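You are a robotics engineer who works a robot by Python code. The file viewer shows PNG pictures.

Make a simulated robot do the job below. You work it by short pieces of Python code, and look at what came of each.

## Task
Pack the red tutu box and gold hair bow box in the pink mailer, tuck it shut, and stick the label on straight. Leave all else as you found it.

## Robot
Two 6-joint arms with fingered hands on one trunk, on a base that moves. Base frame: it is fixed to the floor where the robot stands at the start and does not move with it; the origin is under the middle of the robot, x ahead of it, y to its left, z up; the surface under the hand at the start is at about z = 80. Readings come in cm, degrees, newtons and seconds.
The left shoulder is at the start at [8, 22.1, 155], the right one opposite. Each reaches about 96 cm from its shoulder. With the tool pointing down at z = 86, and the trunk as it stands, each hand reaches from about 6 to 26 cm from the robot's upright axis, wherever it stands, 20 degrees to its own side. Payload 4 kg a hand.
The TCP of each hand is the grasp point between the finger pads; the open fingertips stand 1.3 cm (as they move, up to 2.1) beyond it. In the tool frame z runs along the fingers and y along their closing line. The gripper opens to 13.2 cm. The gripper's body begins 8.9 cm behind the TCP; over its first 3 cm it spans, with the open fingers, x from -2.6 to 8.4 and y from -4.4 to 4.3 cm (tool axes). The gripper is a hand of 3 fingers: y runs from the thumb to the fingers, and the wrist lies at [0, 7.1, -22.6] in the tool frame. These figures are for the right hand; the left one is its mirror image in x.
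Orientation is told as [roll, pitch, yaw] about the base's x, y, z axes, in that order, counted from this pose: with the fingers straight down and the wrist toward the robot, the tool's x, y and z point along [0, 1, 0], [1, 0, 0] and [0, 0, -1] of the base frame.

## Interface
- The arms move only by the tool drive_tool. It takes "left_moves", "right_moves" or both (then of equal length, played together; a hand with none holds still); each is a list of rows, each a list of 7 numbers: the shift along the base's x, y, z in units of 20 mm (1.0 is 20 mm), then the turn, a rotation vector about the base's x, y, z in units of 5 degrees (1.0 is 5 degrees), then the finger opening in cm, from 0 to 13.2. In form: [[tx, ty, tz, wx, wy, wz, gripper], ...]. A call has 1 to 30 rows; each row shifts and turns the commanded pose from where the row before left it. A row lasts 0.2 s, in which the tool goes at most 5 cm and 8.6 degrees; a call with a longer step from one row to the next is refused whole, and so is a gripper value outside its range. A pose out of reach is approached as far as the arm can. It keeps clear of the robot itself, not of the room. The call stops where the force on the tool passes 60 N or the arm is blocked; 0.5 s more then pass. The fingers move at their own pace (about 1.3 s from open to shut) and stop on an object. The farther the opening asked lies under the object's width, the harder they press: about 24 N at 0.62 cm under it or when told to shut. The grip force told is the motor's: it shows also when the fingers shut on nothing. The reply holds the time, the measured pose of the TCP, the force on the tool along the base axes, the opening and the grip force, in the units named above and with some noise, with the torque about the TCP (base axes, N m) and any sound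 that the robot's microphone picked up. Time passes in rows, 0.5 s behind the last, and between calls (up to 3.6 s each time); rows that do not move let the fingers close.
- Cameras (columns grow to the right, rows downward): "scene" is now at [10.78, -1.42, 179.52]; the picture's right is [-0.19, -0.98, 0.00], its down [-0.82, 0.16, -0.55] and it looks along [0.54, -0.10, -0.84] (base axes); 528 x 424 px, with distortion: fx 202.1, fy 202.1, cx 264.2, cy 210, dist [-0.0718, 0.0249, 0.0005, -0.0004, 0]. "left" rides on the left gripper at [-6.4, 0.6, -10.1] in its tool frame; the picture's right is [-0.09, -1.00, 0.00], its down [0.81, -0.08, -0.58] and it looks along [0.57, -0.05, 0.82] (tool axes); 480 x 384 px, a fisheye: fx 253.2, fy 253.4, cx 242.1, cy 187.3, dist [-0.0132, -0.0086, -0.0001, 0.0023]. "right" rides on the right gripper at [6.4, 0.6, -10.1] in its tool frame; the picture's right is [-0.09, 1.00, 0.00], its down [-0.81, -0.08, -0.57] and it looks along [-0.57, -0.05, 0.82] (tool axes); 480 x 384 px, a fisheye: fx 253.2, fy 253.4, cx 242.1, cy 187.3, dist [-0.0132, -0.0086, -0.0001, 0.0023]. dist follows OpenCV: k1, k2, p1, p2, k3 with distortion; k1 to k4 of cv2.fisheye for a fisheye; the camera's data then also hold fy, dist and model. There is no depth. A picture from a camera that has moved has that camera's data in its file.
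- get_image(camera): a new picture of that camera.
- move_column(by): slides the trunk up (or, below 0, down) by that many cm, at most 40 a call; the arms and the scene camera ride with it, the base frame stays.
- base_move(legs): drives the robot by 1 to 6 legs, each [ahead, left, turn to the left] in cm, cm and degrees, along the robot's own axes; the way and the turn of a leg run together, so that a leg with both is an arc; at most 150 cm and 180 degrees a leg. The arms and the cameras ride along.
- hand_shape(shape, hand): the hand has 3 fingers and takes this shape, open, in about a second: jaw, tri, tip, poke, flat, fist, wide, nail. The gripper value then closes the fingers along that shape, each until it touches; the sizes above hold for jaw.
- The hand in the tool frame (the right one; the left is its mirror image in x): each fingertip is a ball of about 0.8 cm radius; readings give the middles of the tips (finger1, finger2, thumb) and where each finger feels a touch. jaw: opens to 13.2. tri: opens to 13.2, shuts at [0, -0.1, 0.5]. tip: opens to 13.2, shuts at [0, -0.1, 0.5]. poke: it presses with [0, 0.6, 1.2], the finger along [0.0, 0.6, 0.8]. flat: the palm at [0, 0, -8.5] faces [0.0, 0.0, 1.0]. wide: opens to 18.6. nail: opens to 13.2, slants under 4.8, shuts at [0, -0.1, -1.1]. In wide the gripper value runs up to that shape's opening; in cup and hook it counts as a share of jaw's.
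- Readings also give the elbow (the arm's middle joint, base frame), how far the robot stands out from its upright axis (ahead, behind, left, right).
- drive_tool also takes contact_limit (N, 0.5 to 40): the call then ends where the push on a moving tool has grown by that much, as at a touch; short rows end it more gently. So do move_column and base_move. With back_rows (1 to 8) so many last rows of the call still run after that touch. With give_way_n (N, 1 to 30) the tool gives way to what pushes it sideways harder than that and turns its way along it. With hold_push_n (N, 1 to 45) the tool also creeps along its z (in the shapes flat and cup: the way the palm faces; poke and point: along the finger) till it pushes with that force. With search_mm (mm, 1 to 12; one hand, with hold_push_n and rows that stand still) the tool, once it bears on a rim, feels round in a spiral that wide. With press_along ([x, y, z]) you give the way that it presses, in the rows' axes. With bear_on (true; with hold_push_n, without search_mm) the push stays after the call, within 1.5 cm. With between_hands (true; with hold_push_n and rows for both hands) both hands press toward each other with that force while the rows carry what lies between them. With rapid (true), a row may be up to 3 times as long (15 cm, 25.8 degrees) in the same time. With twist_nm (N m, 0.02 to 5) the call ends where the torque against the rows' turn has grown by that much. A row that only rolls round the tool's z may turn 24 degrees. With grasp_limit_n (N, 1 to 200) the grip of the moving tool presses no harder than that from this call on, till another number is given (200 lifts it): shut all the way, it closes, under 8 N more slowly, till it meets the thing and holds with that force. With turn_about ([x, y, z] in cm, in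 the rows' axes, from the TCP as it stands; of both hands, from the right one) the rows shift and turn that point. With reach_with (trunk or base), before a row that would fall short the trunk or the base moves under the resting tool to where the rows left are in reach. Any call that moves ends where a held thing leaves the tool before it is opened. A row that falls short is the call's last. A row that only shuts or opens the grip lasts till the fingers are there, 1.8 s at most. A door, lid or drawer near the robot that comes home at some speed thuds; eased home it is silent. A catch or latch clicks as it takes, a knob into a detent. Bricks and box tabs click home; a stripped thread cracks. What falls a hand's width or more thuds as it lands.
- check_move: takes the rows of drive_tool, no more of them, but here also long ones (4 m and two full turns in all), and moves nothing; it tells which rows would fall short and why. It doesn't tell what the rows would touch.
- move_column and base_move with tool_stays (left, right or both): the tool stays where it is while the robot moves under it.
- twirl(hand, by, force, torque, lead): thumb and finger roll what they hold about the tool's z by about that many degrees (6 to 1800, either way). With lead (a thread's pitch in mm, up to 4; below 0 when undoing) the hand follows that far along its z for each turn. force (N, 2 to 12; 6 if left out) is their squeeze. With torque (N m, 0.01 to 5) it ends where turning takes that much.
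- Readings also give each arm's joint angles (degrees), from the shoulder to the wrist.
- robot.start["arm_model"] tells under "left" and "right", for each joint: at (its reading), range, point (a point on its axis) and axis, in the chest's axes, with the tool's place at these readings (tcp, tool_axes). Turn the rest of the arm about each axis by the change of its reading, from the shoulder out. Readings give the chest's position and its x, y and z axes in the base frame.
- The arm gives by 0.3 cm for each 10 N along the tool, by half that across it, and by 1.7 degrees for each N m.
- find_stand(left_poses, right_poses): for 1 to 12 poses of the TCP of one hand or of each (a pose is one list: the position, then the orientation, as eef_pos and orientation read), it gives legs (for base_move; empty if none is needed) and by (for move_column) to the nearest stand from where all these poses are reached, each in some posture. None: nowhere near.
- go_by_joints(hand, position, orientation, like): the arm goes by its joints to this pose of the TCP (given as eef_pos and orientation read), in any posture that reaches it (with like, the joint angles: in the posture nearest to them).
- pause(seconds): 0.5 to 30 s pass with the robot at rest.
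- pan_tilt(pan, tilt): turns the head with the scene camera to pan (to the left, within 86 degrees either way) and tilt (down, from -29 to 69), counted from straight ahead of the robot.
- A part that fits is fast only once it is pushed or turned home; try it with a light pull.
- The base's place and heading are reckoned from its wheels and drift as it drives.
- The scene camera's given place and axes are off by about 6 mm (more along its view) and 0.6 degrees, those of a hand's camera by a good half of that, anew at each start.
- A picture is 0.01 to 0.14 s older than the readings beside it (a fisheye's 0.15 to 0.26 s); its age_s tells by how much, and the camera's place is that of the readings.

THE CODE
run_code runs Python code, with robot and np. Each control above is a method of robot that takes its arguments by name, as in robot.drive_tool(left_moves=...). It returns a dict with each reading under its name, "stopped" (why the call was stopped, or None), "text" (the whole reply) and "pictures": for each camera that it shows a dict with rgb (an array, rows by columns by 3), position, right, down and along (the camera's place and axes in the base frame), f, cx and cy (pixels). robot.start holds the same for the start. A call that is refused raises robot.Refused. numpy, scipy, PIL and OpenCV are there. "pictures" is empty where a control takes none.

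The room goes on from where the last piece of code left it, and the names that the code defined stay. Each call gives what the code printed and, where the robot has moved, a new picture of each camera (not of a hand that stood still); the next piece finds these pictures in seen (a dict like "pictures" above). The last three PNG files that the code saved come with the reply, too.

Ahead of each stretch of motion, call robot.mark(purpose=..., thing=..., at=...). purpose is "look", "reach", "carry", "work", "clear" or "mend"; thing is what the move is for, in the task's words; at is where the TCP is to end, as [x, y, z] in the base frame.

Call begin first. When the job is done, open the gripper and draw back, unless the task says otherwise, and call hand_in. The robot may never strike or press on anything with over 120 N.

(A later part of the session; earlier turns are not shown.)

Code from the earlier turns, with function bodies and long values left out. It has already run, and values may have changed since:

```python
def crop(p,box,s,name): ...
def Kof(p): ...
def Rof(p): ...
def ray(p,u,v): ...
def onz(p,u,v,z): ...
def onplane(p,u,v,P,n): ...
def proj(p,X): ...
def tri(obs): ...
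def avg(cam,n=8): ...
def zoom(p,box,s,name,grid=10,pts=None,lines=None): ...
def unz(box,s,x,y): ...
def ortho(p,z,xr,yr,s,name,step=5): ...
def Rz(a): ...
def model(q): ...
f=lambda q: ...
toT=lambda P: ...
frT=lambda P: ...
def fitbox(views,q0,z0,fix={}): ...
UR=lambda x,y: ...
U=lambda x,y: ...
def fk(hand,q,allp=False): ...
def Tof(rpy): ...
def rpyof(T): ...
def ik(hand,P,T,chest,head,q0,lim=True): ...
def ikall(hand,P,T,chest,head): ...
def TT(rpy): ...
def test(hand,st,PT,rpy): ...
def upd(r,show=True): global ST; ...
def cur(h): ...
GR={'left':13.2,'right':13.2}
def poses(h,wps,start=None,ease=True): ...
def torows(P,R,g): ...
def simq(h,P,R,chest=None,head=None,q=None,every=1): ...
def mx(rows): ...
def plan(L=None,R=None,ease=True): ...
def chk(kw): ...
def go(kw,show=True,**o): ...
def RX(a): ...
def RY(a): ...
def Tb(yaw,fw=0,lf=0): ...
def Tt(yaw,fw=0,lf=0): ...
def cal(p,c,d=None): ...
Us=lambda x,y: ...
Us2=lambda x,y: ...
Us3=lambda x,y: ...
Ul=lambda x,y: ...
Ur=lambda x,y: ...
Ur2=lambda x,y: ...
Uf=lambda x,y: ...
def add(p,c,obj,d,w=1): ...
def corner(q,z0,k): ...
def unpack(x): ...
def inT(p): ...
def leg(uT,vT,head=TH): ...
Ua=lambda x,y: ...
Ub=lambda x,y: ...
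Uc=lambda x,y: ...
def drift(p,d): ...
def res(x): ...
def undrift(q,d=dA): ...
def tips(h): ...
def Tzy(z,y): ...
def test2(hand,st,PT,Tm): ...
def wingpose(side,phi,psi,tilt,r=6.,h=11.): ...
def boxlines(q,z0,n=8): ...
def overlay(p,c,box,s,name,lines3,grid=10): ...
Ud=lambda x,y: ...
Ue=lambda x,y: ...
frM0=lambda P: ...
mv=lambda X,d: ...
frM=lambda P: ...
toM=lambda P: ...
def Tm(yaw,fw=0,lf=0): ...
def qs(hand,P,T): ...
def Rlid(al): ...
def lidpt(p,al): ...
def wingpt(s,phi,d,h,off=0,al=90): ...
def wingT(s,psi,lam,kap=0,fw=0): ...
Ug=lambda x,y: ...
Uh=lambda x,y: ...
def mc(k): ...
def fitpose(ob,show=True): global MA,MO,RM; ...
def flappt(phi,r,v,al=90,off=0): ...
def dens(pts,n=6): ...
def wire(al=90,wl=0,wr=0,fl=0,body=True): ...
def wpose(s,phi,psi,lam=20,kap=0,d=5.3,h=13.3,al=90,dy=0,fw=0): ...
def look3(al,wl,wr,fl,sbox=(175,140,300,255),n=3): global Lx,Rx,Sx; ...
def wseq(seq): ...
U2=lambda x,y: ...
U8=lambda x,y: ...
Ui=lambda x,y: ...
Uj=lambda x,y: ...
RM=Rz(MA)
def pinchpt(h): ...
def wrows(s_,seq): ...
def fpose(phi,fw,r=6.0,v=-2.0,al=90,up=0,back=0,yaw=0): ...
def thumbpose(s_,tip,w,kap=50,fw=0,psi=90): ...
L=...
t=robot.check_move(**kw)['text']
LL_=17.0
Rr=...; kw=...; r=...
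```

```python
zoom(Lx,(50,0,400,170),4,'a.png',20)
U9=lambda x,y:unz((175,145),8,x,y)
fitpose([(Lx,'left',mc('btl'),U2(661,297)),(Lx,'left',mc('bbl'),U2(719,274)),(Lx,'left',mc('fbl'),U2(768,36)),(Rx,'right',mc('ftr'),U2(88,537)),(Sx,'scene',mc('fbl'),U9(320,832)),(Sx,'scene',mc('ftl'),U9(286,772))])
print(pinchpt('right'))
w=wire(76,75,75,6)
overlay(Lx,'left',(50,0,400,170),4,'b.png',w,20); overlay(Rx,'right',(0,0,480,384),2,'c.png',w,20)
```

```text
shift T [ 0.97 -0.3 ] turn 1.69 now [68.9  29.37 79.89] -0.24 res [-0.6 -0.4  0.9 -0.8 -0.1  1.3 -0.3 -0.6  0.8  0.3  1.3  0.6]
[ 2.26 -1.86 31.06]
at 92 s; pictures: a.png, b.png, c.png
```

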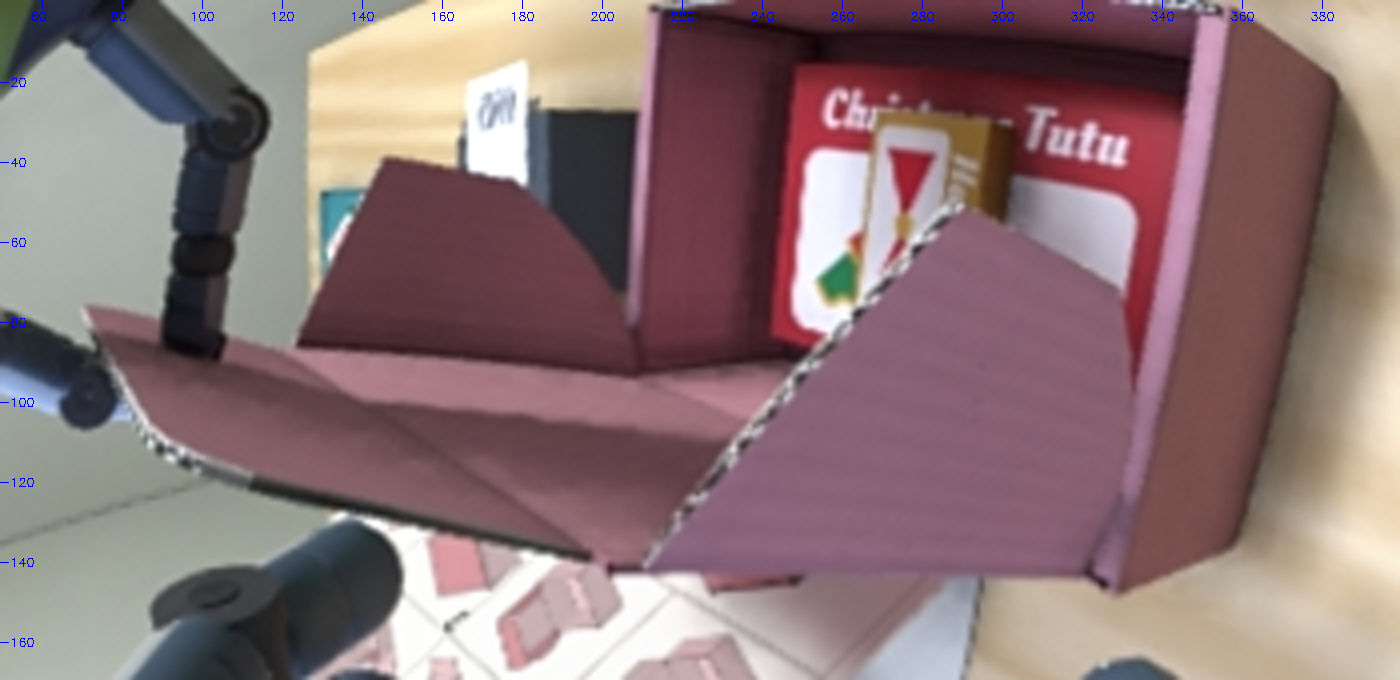

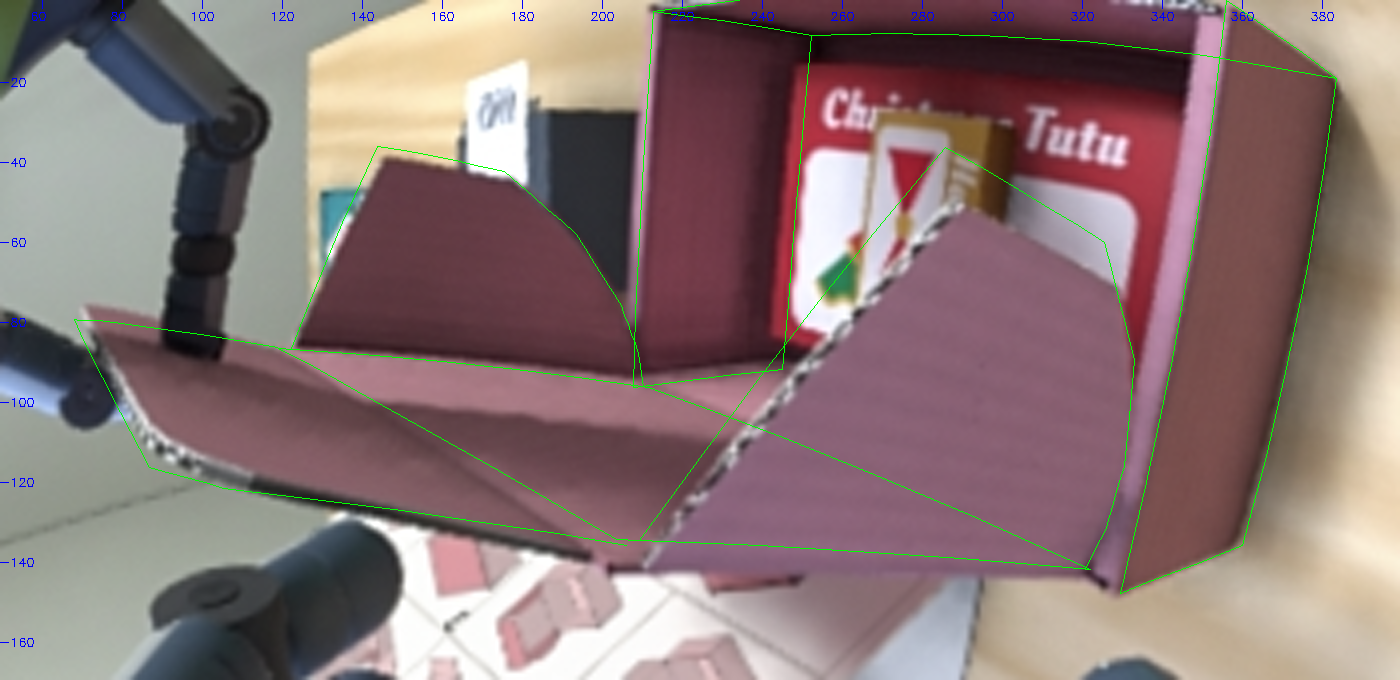

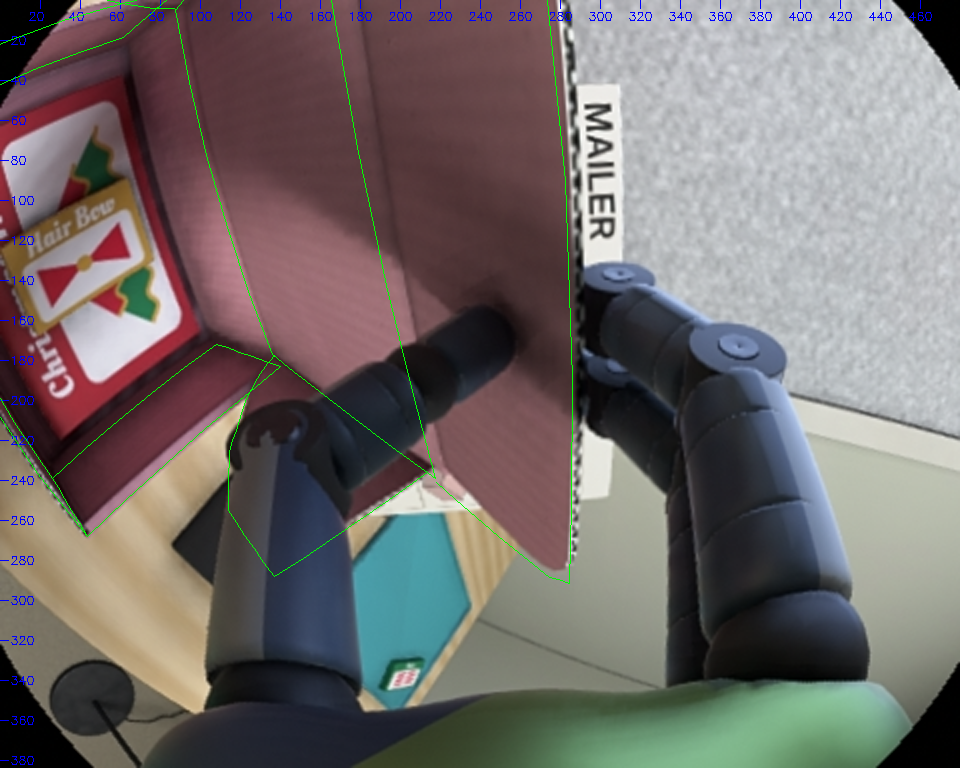

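```python
seq=[(15,78.5,67.5),(21,80.3,75.5),(29,82.5,83),(38,84.5,88),(47,86,91)]
Rr=[(1,*fpose(ph,fw,r=6.0,v=-1.9,al=al),0.) for ph,al,fw in seq]
print([toM(w[1]) for w in Rr],toM(cur('right')[0]))
kw=plan(None,Rr,ease=False); kw['right_moves']+=[[0]*7]*3
t=robot.check_move(**kw)['text']; print(t,mx(kw['right_moves']))
if 'fall short' not in t:
    r=go(kw,contact_limit=14,grasp_limit_n=20); print(pinchpt('right'),r['right_wrist_torque'])
    look3(86,72,72,47,sbox=(175,145,300,260))
```

```text
[array([ 2.13, -1.9 , 31.26]), array([ 2.25, -1.9 , 31.1 ]), array([ 2.37, -1.9 , 30.81]), array([ 2.39, -1.9 , 30.38]), array([ 2.28, -1.9 , 29.83])] [ 1.83 -1.89 30.92]
every row is in reach
right fingertips at the last pose, as now bent (base frame): [[75.4, 16.2, 110.5], [75.0, 13.9, 110.6], [74.8, 15.1, 109.1]] (np.float64(0.56), np.float64(8.16))
t 94.4 stopped: None
  left T [ 73.04  46.95 107.41] rpyT [  0.1 -49.9 -92.2] F [-0.22  0.67 -0.1 ] w 8.93 g 0.0 q [  10.   37.   62.   10. -101. -101.]
  right T [ 71.03  27.5  109.45] rpyT [-155.5  -89.5  155.7] F [-0.92 -0.56 -0.1 ] w 0.53 g 19.9 q [-34.   4.  92. -32. -55.  42.]
  left_mean force: [-0.2, 0.05, 0.22] | right_mean force: [-0.05, 0.36, -0.13] | right_touch: [[1.19, 0.48, 0.17], [-1.21, 0.55, 0.13], [-0.13, -0.32, 0.89]] | right joints allow a turn about the tool's z of: [60.0, -190.0] | robot x, y, heading: [10.8, 25.91, -9.7] | chest position: [11.09, 25.51, 153.97]
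[ 2.46 -1.85 29.75] [0.05, 0.31, 0.0]
at 94 s; pictures: scene, right, a.png, b.png, c.png
```

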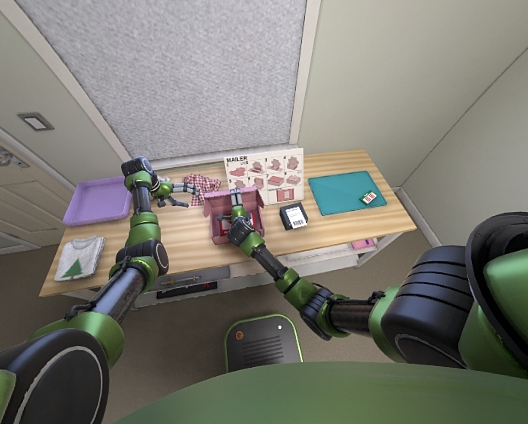

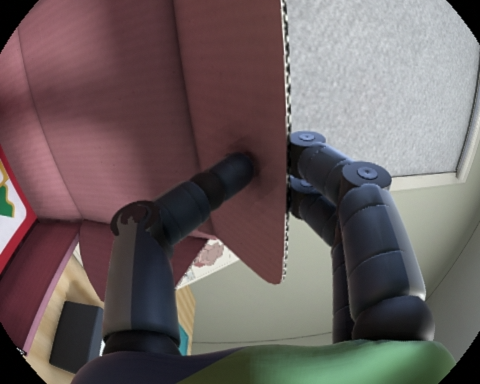

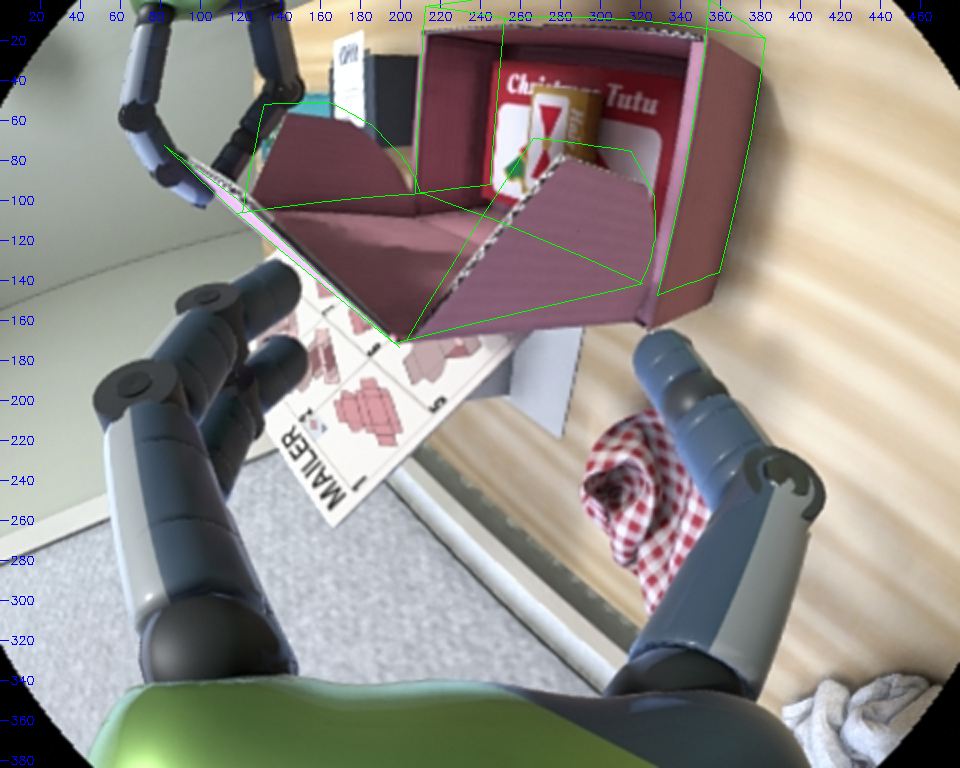

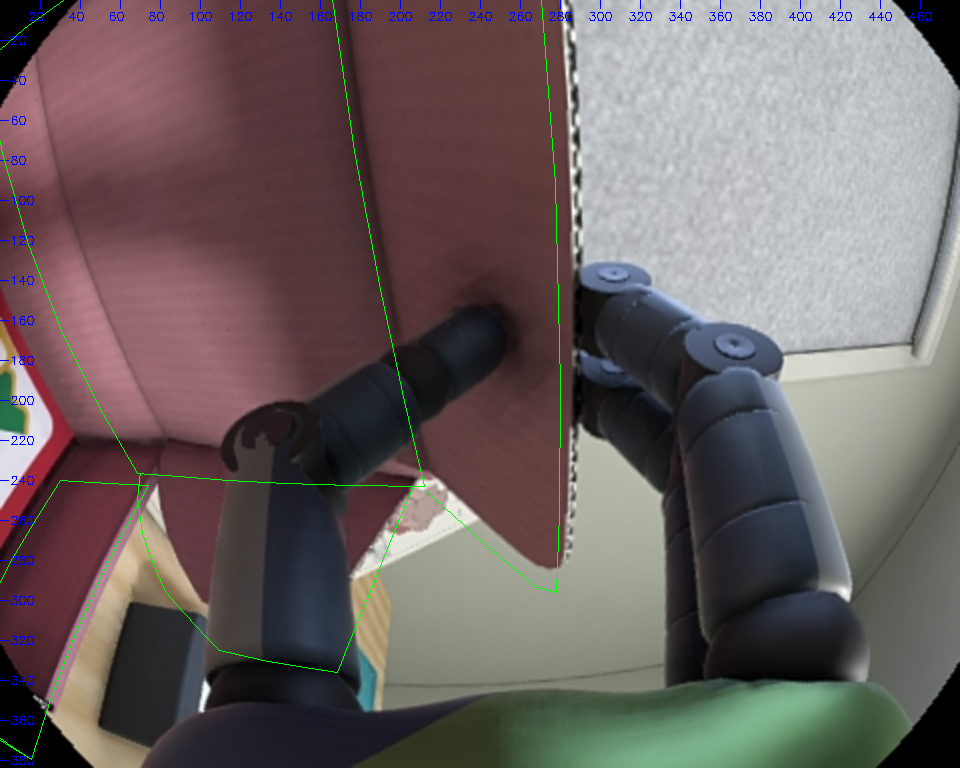

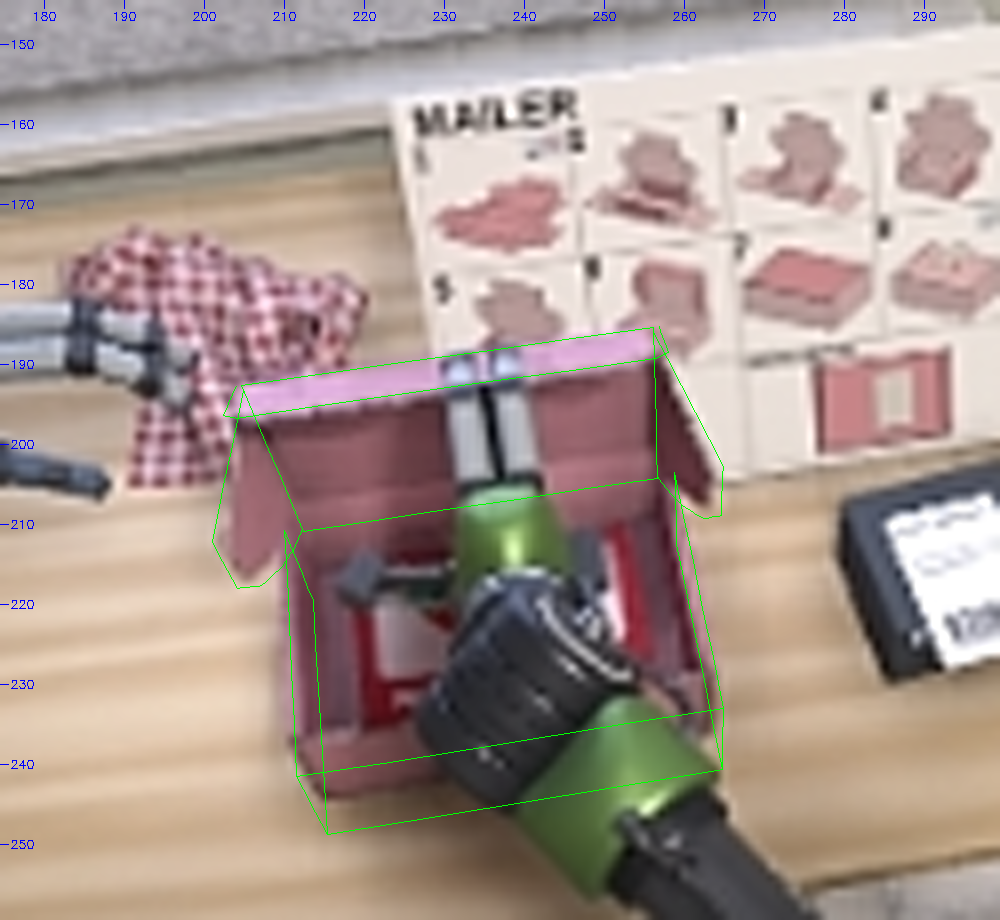

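```python
fitpose([(Lx,'left',mc('btl'),U2(650,331)),(Lx,'left',mc('bbl'),U2(711,305)),(Lx,'left',mc('fbl'),U2(763,67)),(Lx,'left',mc('ftr'),U2(421,30)),(Rx,'right',mc('ftr'),U2(48,712)),(Sx,'scene',mc('fbl'),U9(321,801)),(Sx,'scene',mc('ftl'),U9(287,738))])
def solve2(p,r):
    d=np.array([p[0]-8.5,p[2]-9]); D=np.linalg.norm(d); pol=np.degrees(np.arctan2(d[1],-d[0]))
    ph=np.degrees(np.arccos(np.clip((D*D-LL_**2-r*r)/(2*LL_*r),-1,1))); return pol+np.degrees(np.arctan2(r*np.sin(np.radians(ph)),LL_+r*np.cos(np.radians(ph)))),ph
p=pinchpt('right'); print(p,solve2(p,6.0),solve2(p,6.2),'back edge',toT(frM([8.75,-12.8,0])),toT(frM([8.75,0,0])))
al,ph=solve2(p,6.1); w=wire(al,72,72,ph)
overlay(Lx,'left',(50,0,400,180),4,'b.png',w,20)
```

```text
shift T [2.47 0.04] turn 0.42 now [71.38 29.41 79.89] 0.17 res [ 0.   0.   0.5 -1.9 -1.   1.4  1.   1.5 -1.2  0.3  0.5 -0.2  1.   0.3]
[-0.03 -1.91 29.75] (np.float64(75.09410074784924), np.float64(28.96359627402469)) (np.float64(76.39610541794477), np.float64(33.37071254591716)) back edge [80.17 16.64 79.89] [80.13 29.44 79.89]
at 94 s; pictures: b.png
```

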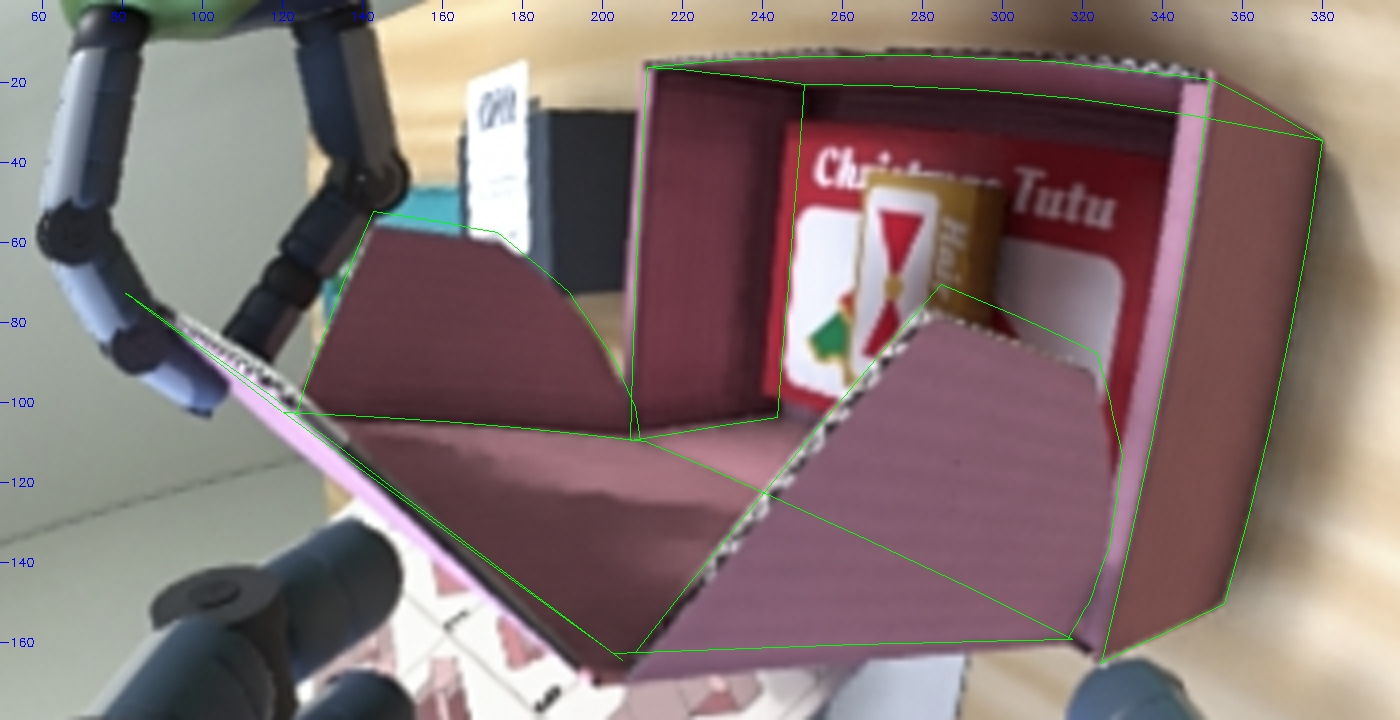

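```python
seq=[(37,79.5,92),(43,82,93),(50,84.5,93.5),(57,87,94),(64,89,94),(71,90.5,94.5),(78,91,95),(85,91,95)]
Rr=[(1,*fpose(ph,fw,r=6.15,v=-1.9,al=al),0.) for ph,al,fw in seq]
print([toM(w[1]) for w in Rr],toM(cur('right')[0]))
kw=plan(None,Rr,ease=False); kw['right_moves']+=[[0]*7]*3
t=robot.check_move(**kw)['text']; print(t,mx(kw['right_moves']))
if 'fall short' not in t:
    r=go(kw,contact_limit=16); print(pinchpt('right'),r['right_wrist_torque'])
    look3(91,72,72,85,sbox=(175,145,300,260))
```

```text
[array([ 0.51, -1.9 , 29.95]), array([ 0.99, -1.9 , 29.78]), array([ 1.43, -1.9 , 29.48]), array([ 1.9 , -1.9 , 29.13]), array([ 2.24, -1.9 , 28.68]), array([ 2.45, -1.9 , 28.14]), array([ 2.39, -1.9 , 27.47]), array([ 2.25, -1.9 , 26.73])] [-0.35 -1.91 29.56]
every row is in reach
right fingertips at the last pose, as now bent (base frame): [[77.9, 15.8, 107.6], [77.5, 13.5, 107.7], [77.4, 14.7, 106.0]] (np.float64(0.94), np.float64(1.56))
t 97.3 stopped: None
  left T [ 73.07  46.95 107.54] rpyT [  0.2 -49.9 -92.2] F [ 0.1   0.02 -0.8 ] w 8.93 g 0.0 q [  10.   37.   62.   10. -100. -101.]
  right T [ 73.79  27.55 106.89] rpyT [ 177.6  -84.2 -177.5] F [-0.66  0.9   3.7 ] w 0.47 g 19.9 q [-32.   7.  80. -39. -43.  50.]
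  left_mean force: [0.15, -0.23, -0.13] | right_mean force: [-1.07, 0.97, 4.3] | right_touch: [[1.13, 0.21, 0.32], [-1.18, 0.41, 0.15], [-0.02, -0.09, 0.35]] | right joints allow a turn about the tool's z of: [40.0, -180.0] | robot x, y, heading: [10.8, 25.91, -9.7] | chest position: [11.12, 25.56, 153.94]
[ 2.73 -1.85 27.08] [0.01, -0.01, 0.03]
at 97 s; pictures: scene, right, a.png, b.png, c.png
```

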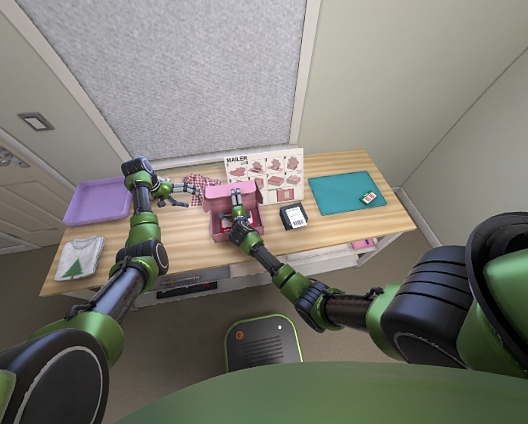

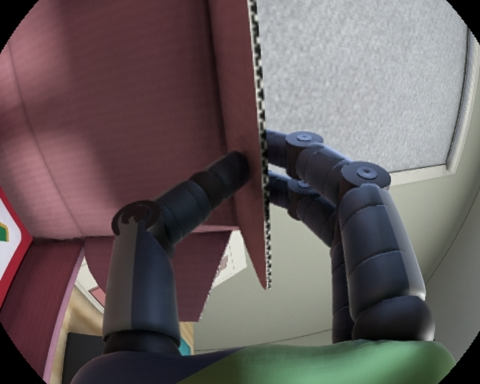

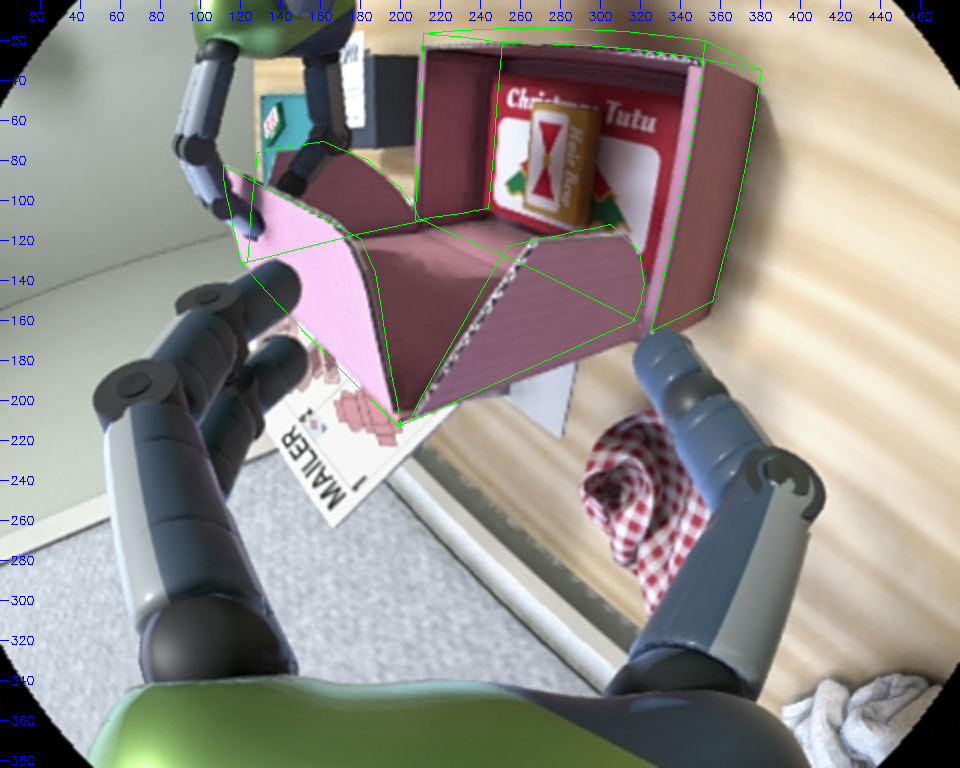

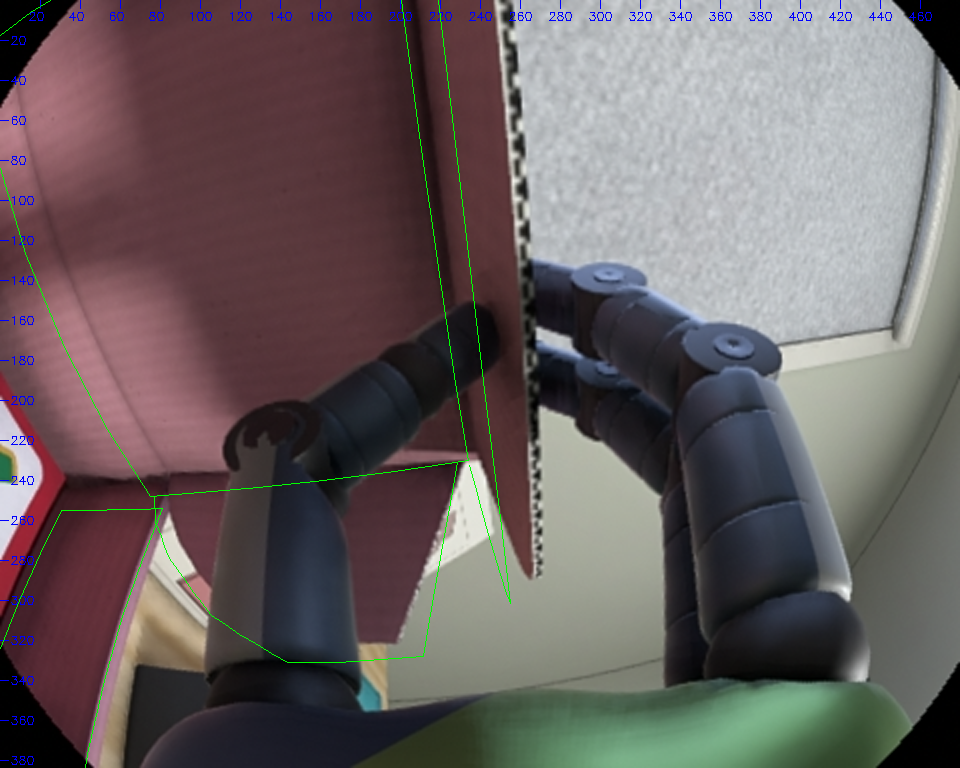

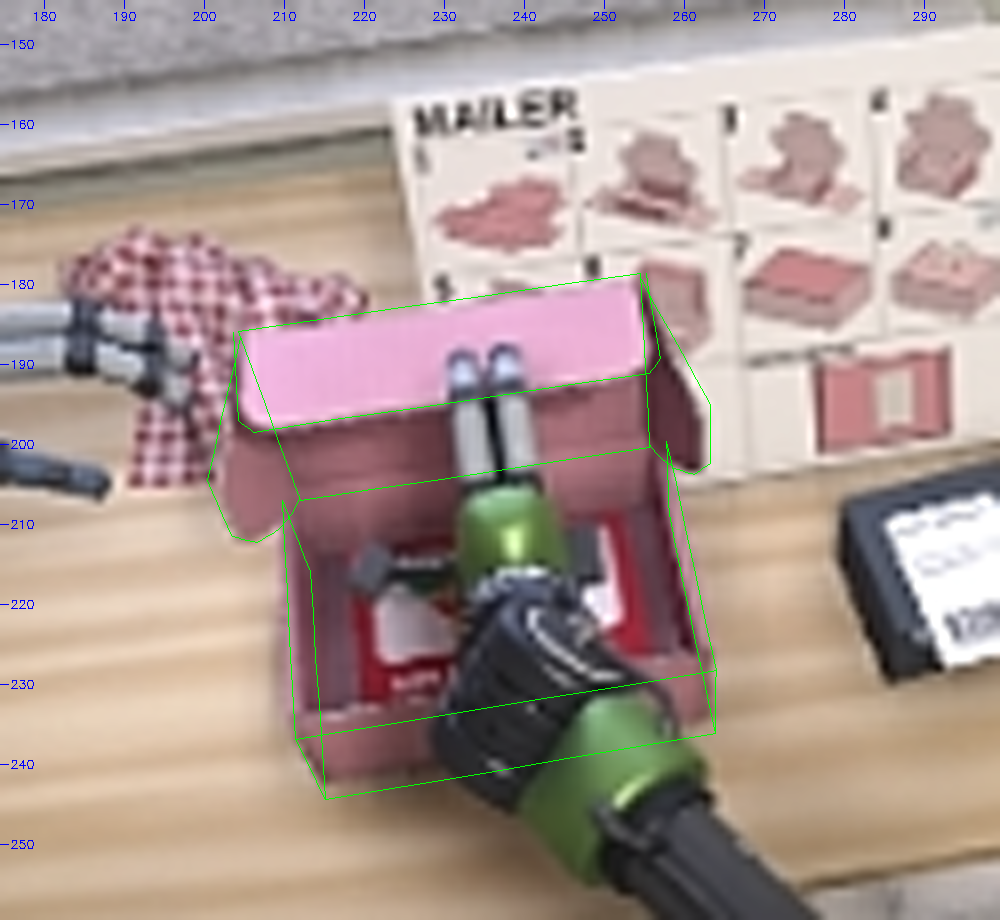

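```python
fitpose([(Lx,'left',mc('fbl'),U2(760,83)),(Lx,'left',mc('ftr'),U2(420,45)),(Lx,'left',mc('ftl'),U2(703,58)),(Sx,'scene',mc('fbl'),U9(322,782)),(Sx,'scene',mc('ftl'),U9(287,718))])
p=pinchpt('right'); al,ph=solve2(p,6.15); print(p,al,ph,'back edge',toT(frM([8.75,-12.8,0])),toT(frM([8.75,0,0])))
vv=p[1]+.15
seq=[(f,np.interp(f,[ph,ph+20,135],[al,84.5,85]),np.interp(f,[ph,135],[95,106])) for f in np.linspace(ph,135,9)[1:]]
Rr=[(1,*fpose(f,fw,r=6.15,v=vv,al=a),0.) for f,a,fw in seq]
print([toM(w[1]) for w in Rr],toM(cur('right')[0]))
simq('right',[w[1] for w in Rr],[w[2] for w in Rr],every=2)
kw=plan(None,Rr,ease=False); kw['right_moves']+=[[0]*7]*4
t=robot.check_move(**kw)['text']; print(t,mx(kw['right_moves']))
if 'fall short' not in t:
    r=go(kw,contact_limit=12); print(pinchpt('right'),r['right_wrist_torque'])
    look3(85,68,68,135,sbox=(175,145,300,260))
```

```text
shift T [1.06 0.06] turn 0.18 now [72.44 29.47 79.89] 0.36 res [-0.4  0.6  1.2  0.1 -0.  -0.3  0.2  0.3  0.9  0.8]
[ 1.66 -1.9  27.08] 87.33388935737868 77.08474606696657 back edge [81.27 16.72 79.89] [81.19 29.52 79.89]
[array([ 0.82, -1.75, 26.26]), array([ 0.53, -1.75, 25.34]), array([ 0.44, -1.75, 24.46]), array([ 0.69, -1.75, 23.72]), array([ 1.03, -1.75, 23.01]), array([ 1.45, -1.75, 22.34]), array([ 1.96, -1.75, 21.73]), array([ 2.53, -1.75, 21.18])] [ 1.34 -1.93 27.  ]
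0 [-32.   7.  78. -42. -41.  53.] 0.0
2 [-33.   8.  72. -50. -37.  62.] 0.0
4 [-33.  10.  65. -61. -32.  73.] 0.0
6 [-32.  13.  56. -75. -29.  87.] 0.0
7 [-32.  16.  50. -83. -28.  96.] 0.0
every row is in reach
right fingertips at the last pose, as now bent (base frame): [[78.9, 15.8, 101.6], [78.3, 13.5, 101.7], [78.9, 14.6, 100.2]] (np.float64(0.96), np.float64(1.38))
t 101.0 stopped: stopped in row 10 (right hand): the force on the tool changed by as much as was asked; the commanded pose now lies on the row's line, as far along as the tool got
  left T [ 73.05  46.88 107.44] rpyT [  0.1 -49.9 -92.2] F [-1.09  0.42  0.3 ] w 8.93 g 0.0 q [  10.   37.   62.   10. -100. -101.]
  right T [ 75.14  27.53 102.06] rpyT [ 179.   -72.6 -179.1] F [-1.11 -1.81  8.1 ] w 0.47 g 20.3 q [-32.  15.  53. -84. -29.  96.]
  left_mean force: [-0.33, 0.28, 0.11] | right_mean force: [-2.54, -2.4, 14.26] | right_touch: [[1.13, 0.47, 0.9], [-1.22, 0.48, 0.87], [0.02, -0.29, 0.12]] | right joints allow a turn about the tool's z of: [20.0, -50.0] | robot x, y, heading: [10.81, 25.91, -9.7] | chest position: [11.15, 25.48, 153.99] | stopped in row 10 (right hand): the force on the tool changed by as much as was asked; the commanded pose now lies on the row's line, as far along as the tool got
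[ 3.01 -1.95 22.32] [0.0, -0.23, -0.02]
at 101 s; pictures: scene, right, a.png, b.png, c.png
```

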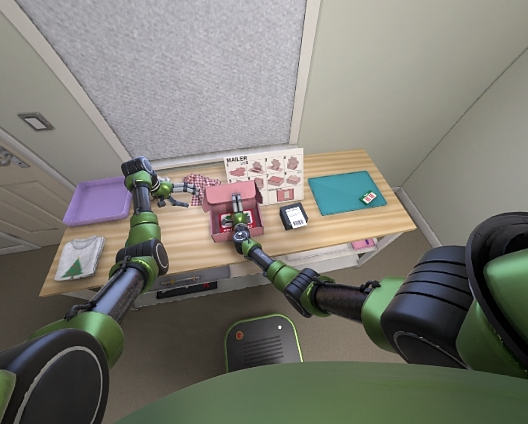

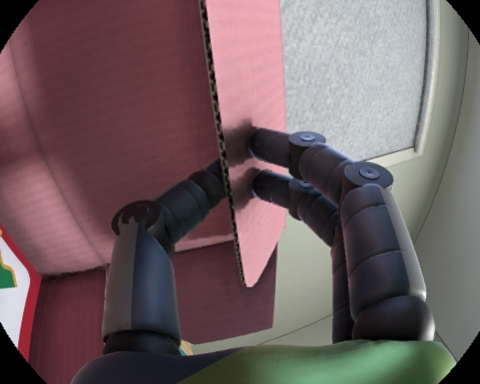

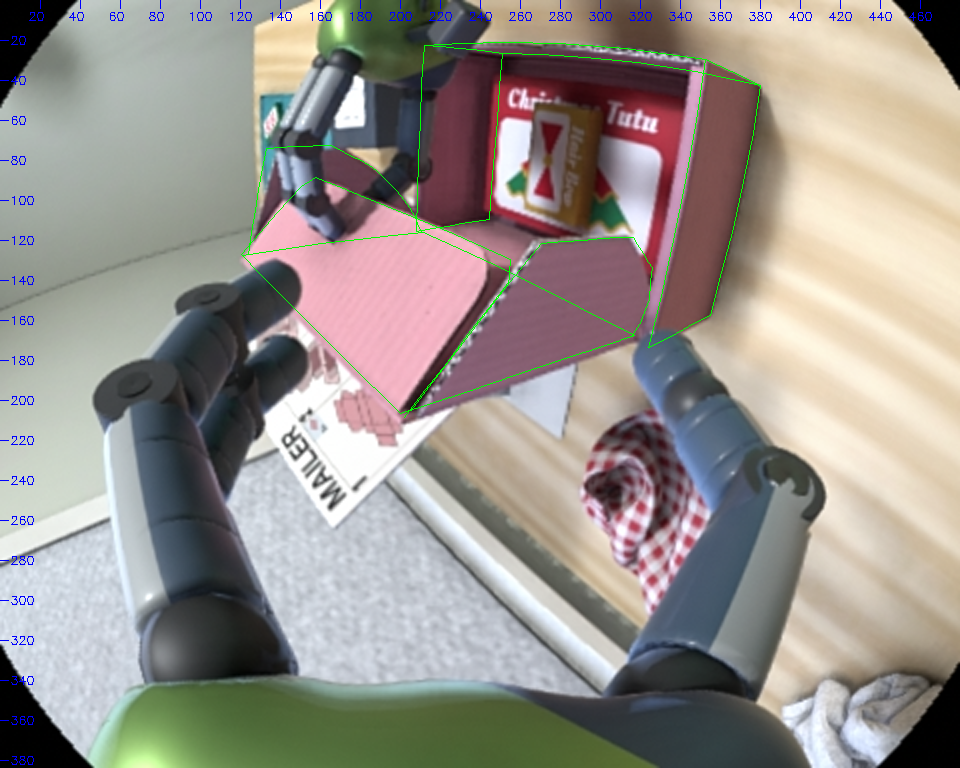

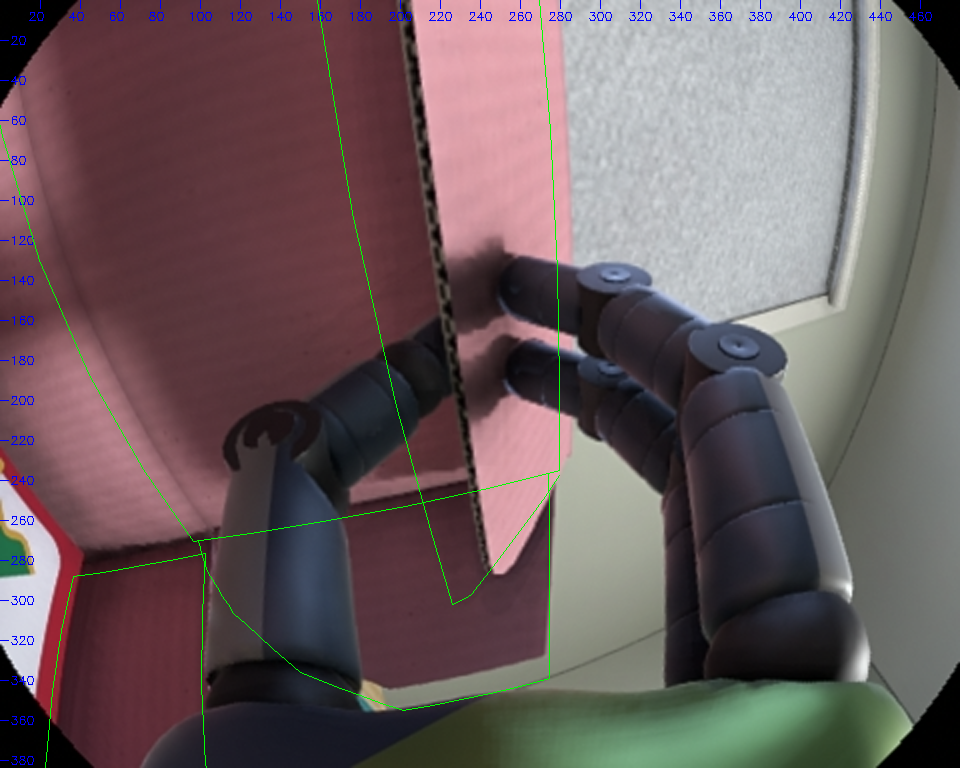

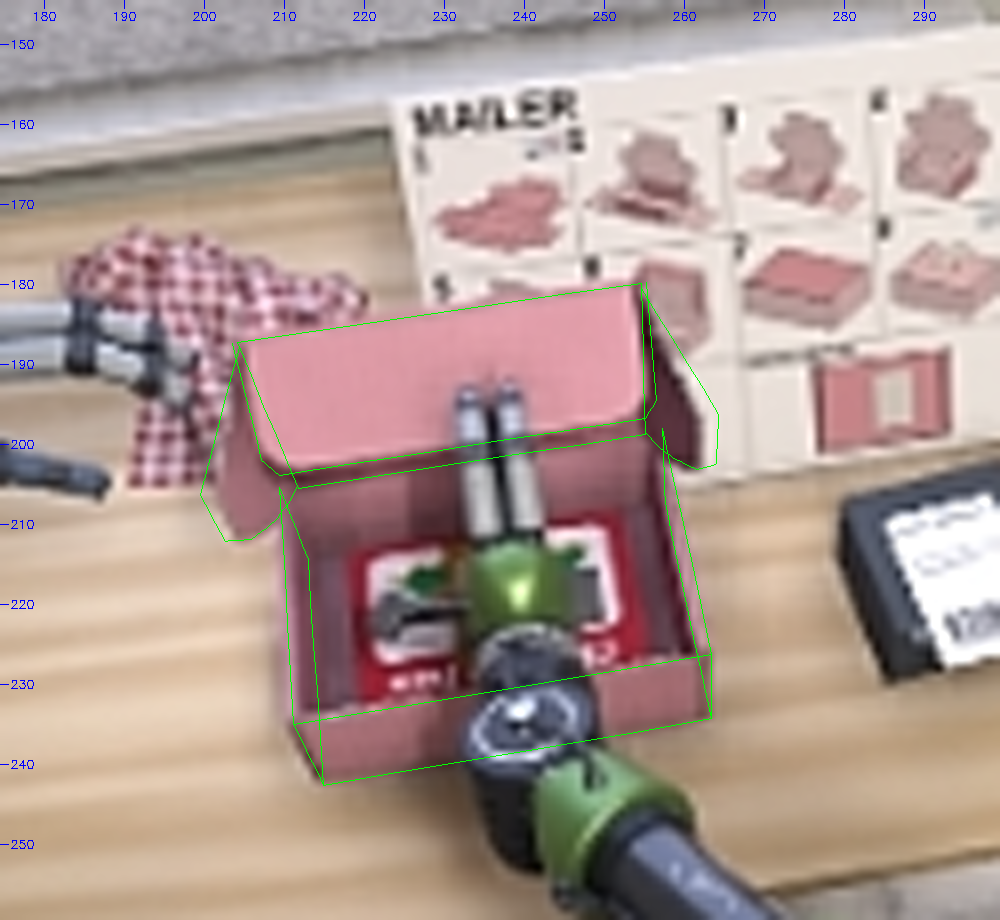

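```python
def tippose(tip,T): return frM(np.array(tip,float)-T@np.array([0,0,.45])),RM@T
Rr=[(2,*tippose([1.9,-1.9,23.4],Tb(0,104)),1.2),(2,*tippose([.7,-1.9,25.4],Tb(0,99)),2.8),(2,*tippose([-.6,-1.9,27.3],Tb(0,93)),4.0),(3,*tippose([-4.2,-3.2,28.3],Tb(4,84)),4.6),
    (9,*tippose([-4.5,-14,28.5],Tb(50,52,22)),7.5),(9,*thumbpose(-1,[4.4,-18.5,22],10,50),10.)]
GR['right']=.4
simq('right',*poses('right',Rr)[:2],every=3)
kw=plan(None,Rr); t=robot.check_move(**kw)['text']; print(t,mx(kw['right_moves']))
P_,R_,g_=poses('right',Rr)
for i in range(8,len(P_),3): print(i,toM(P_[i]+R_[i]@[0,g_[i]/2+.8,.5]),toM(P_[i]+R_[i]@[0,-g_[i]/2-.8,.5]),toM(P_[i]+R_[i]@[7.4,.6,-10]))
```

```text
0 [-32.  15.  51. -84. -29.  97.] 0.0
3 [-32.  10.  65. -62. -32.  74.] 0.0
6 [-33.   5.  83. -38. -46.  49.] 0.0
9 [-34.   1.  97. -29. -62.  38.] 0.0
12 [-28.  -1. 105. -20. -73.  16.] 0.0
15 [-19.   0. 109. -14. -84.  -6.] 0.0
18 [-12.   4. 109. -12. -95. -25.] 0.0
21 [ -2.  12. 101.   0. -98. -52.] 0.0
24 [  2.  26.  79.   7. -98. -76.] 0.0
27 [  3.  44.  48.  10. -92. -93.] 0.0
every row is in reach
right fingertips at the last pose, as now bent (base frame): [[77.1, 2.4, 106.6], [79.5, 2.0, 106.7], [78.1, 1.1, 105.5]] (np.float64(1.69), np.float64(7.3))
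8 [-2.71 -2.43 31.  ] [-2.93 -2.67 25.07] [-13.31   4.86  28.72]
11 [-3.99 -4.18 31.7 ] [-5.26 -5.27 25.11] [-15.5    1.94  30.02]
14 [-3.57 -8.14 32.01] [ -5.94 -10.64  24.98] [-16.13  -3.98  31.08]
17 [ -2.82 -11.36  31.98] [ -6.2 -15.6  25. ] [-16.05  -9.23  32.25]
20 [ -2.09 -11.84  31.9 ] [ -5.09 -17.61  24.64] [-15.36 -14.07  33.42]
23 [  0.37 -11.68  31.52] [ -1.39 -18.55  23.6 ] [-11.06 -18.81  33.91]
26 [  3.81 -11.08  30.97] [  3.55 -18.51  22.23] [ -4.25 -21.99  33.72]
at 101 s; pictures: scene
```

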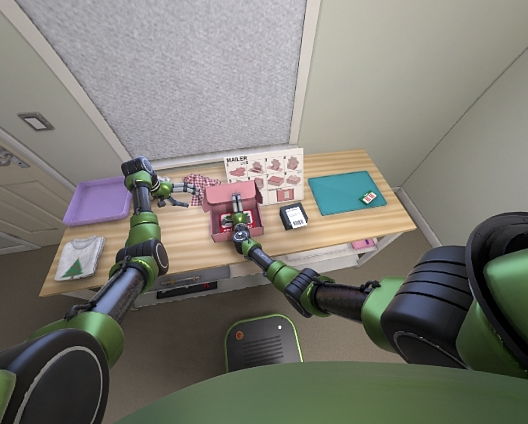

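```python
robot.mark(purpose='clear',thing='tuck flap of the pink mailer',at=Rr[3][1].round(1).tolist())
r=go(plan(None,Rr[:4])); look3(87,70,70,66,sbox=(175,145,300,260))
```

```text
t 103.5 stopped: None
  left T [ 73.02  46.9  107.43] rpyT [  0.1 -49.9 -92.2] F [ 0.65  0.92 -0.2 ] w 8.93 g 0.0 q [  10.   37.   62.   10. -101. -101.]
  right T [ 67.62  26.43 107.96] rpyT [-29.7 -82.2  30.5] F [ 0.72 -0.08  0.1 ] w 4.62 g 0.1 q [-35.   0.  98. -28. -64.  36.]
  right joints allow a turn about the tool's z of: [80.0, -200.0] | robot x, y, heading: [10.8, 25.91, -9.7] | chest position: [11.18, 25.51, 153.99]
at 104 s; pictures: scene, right, a.png, b.png, c.png
```

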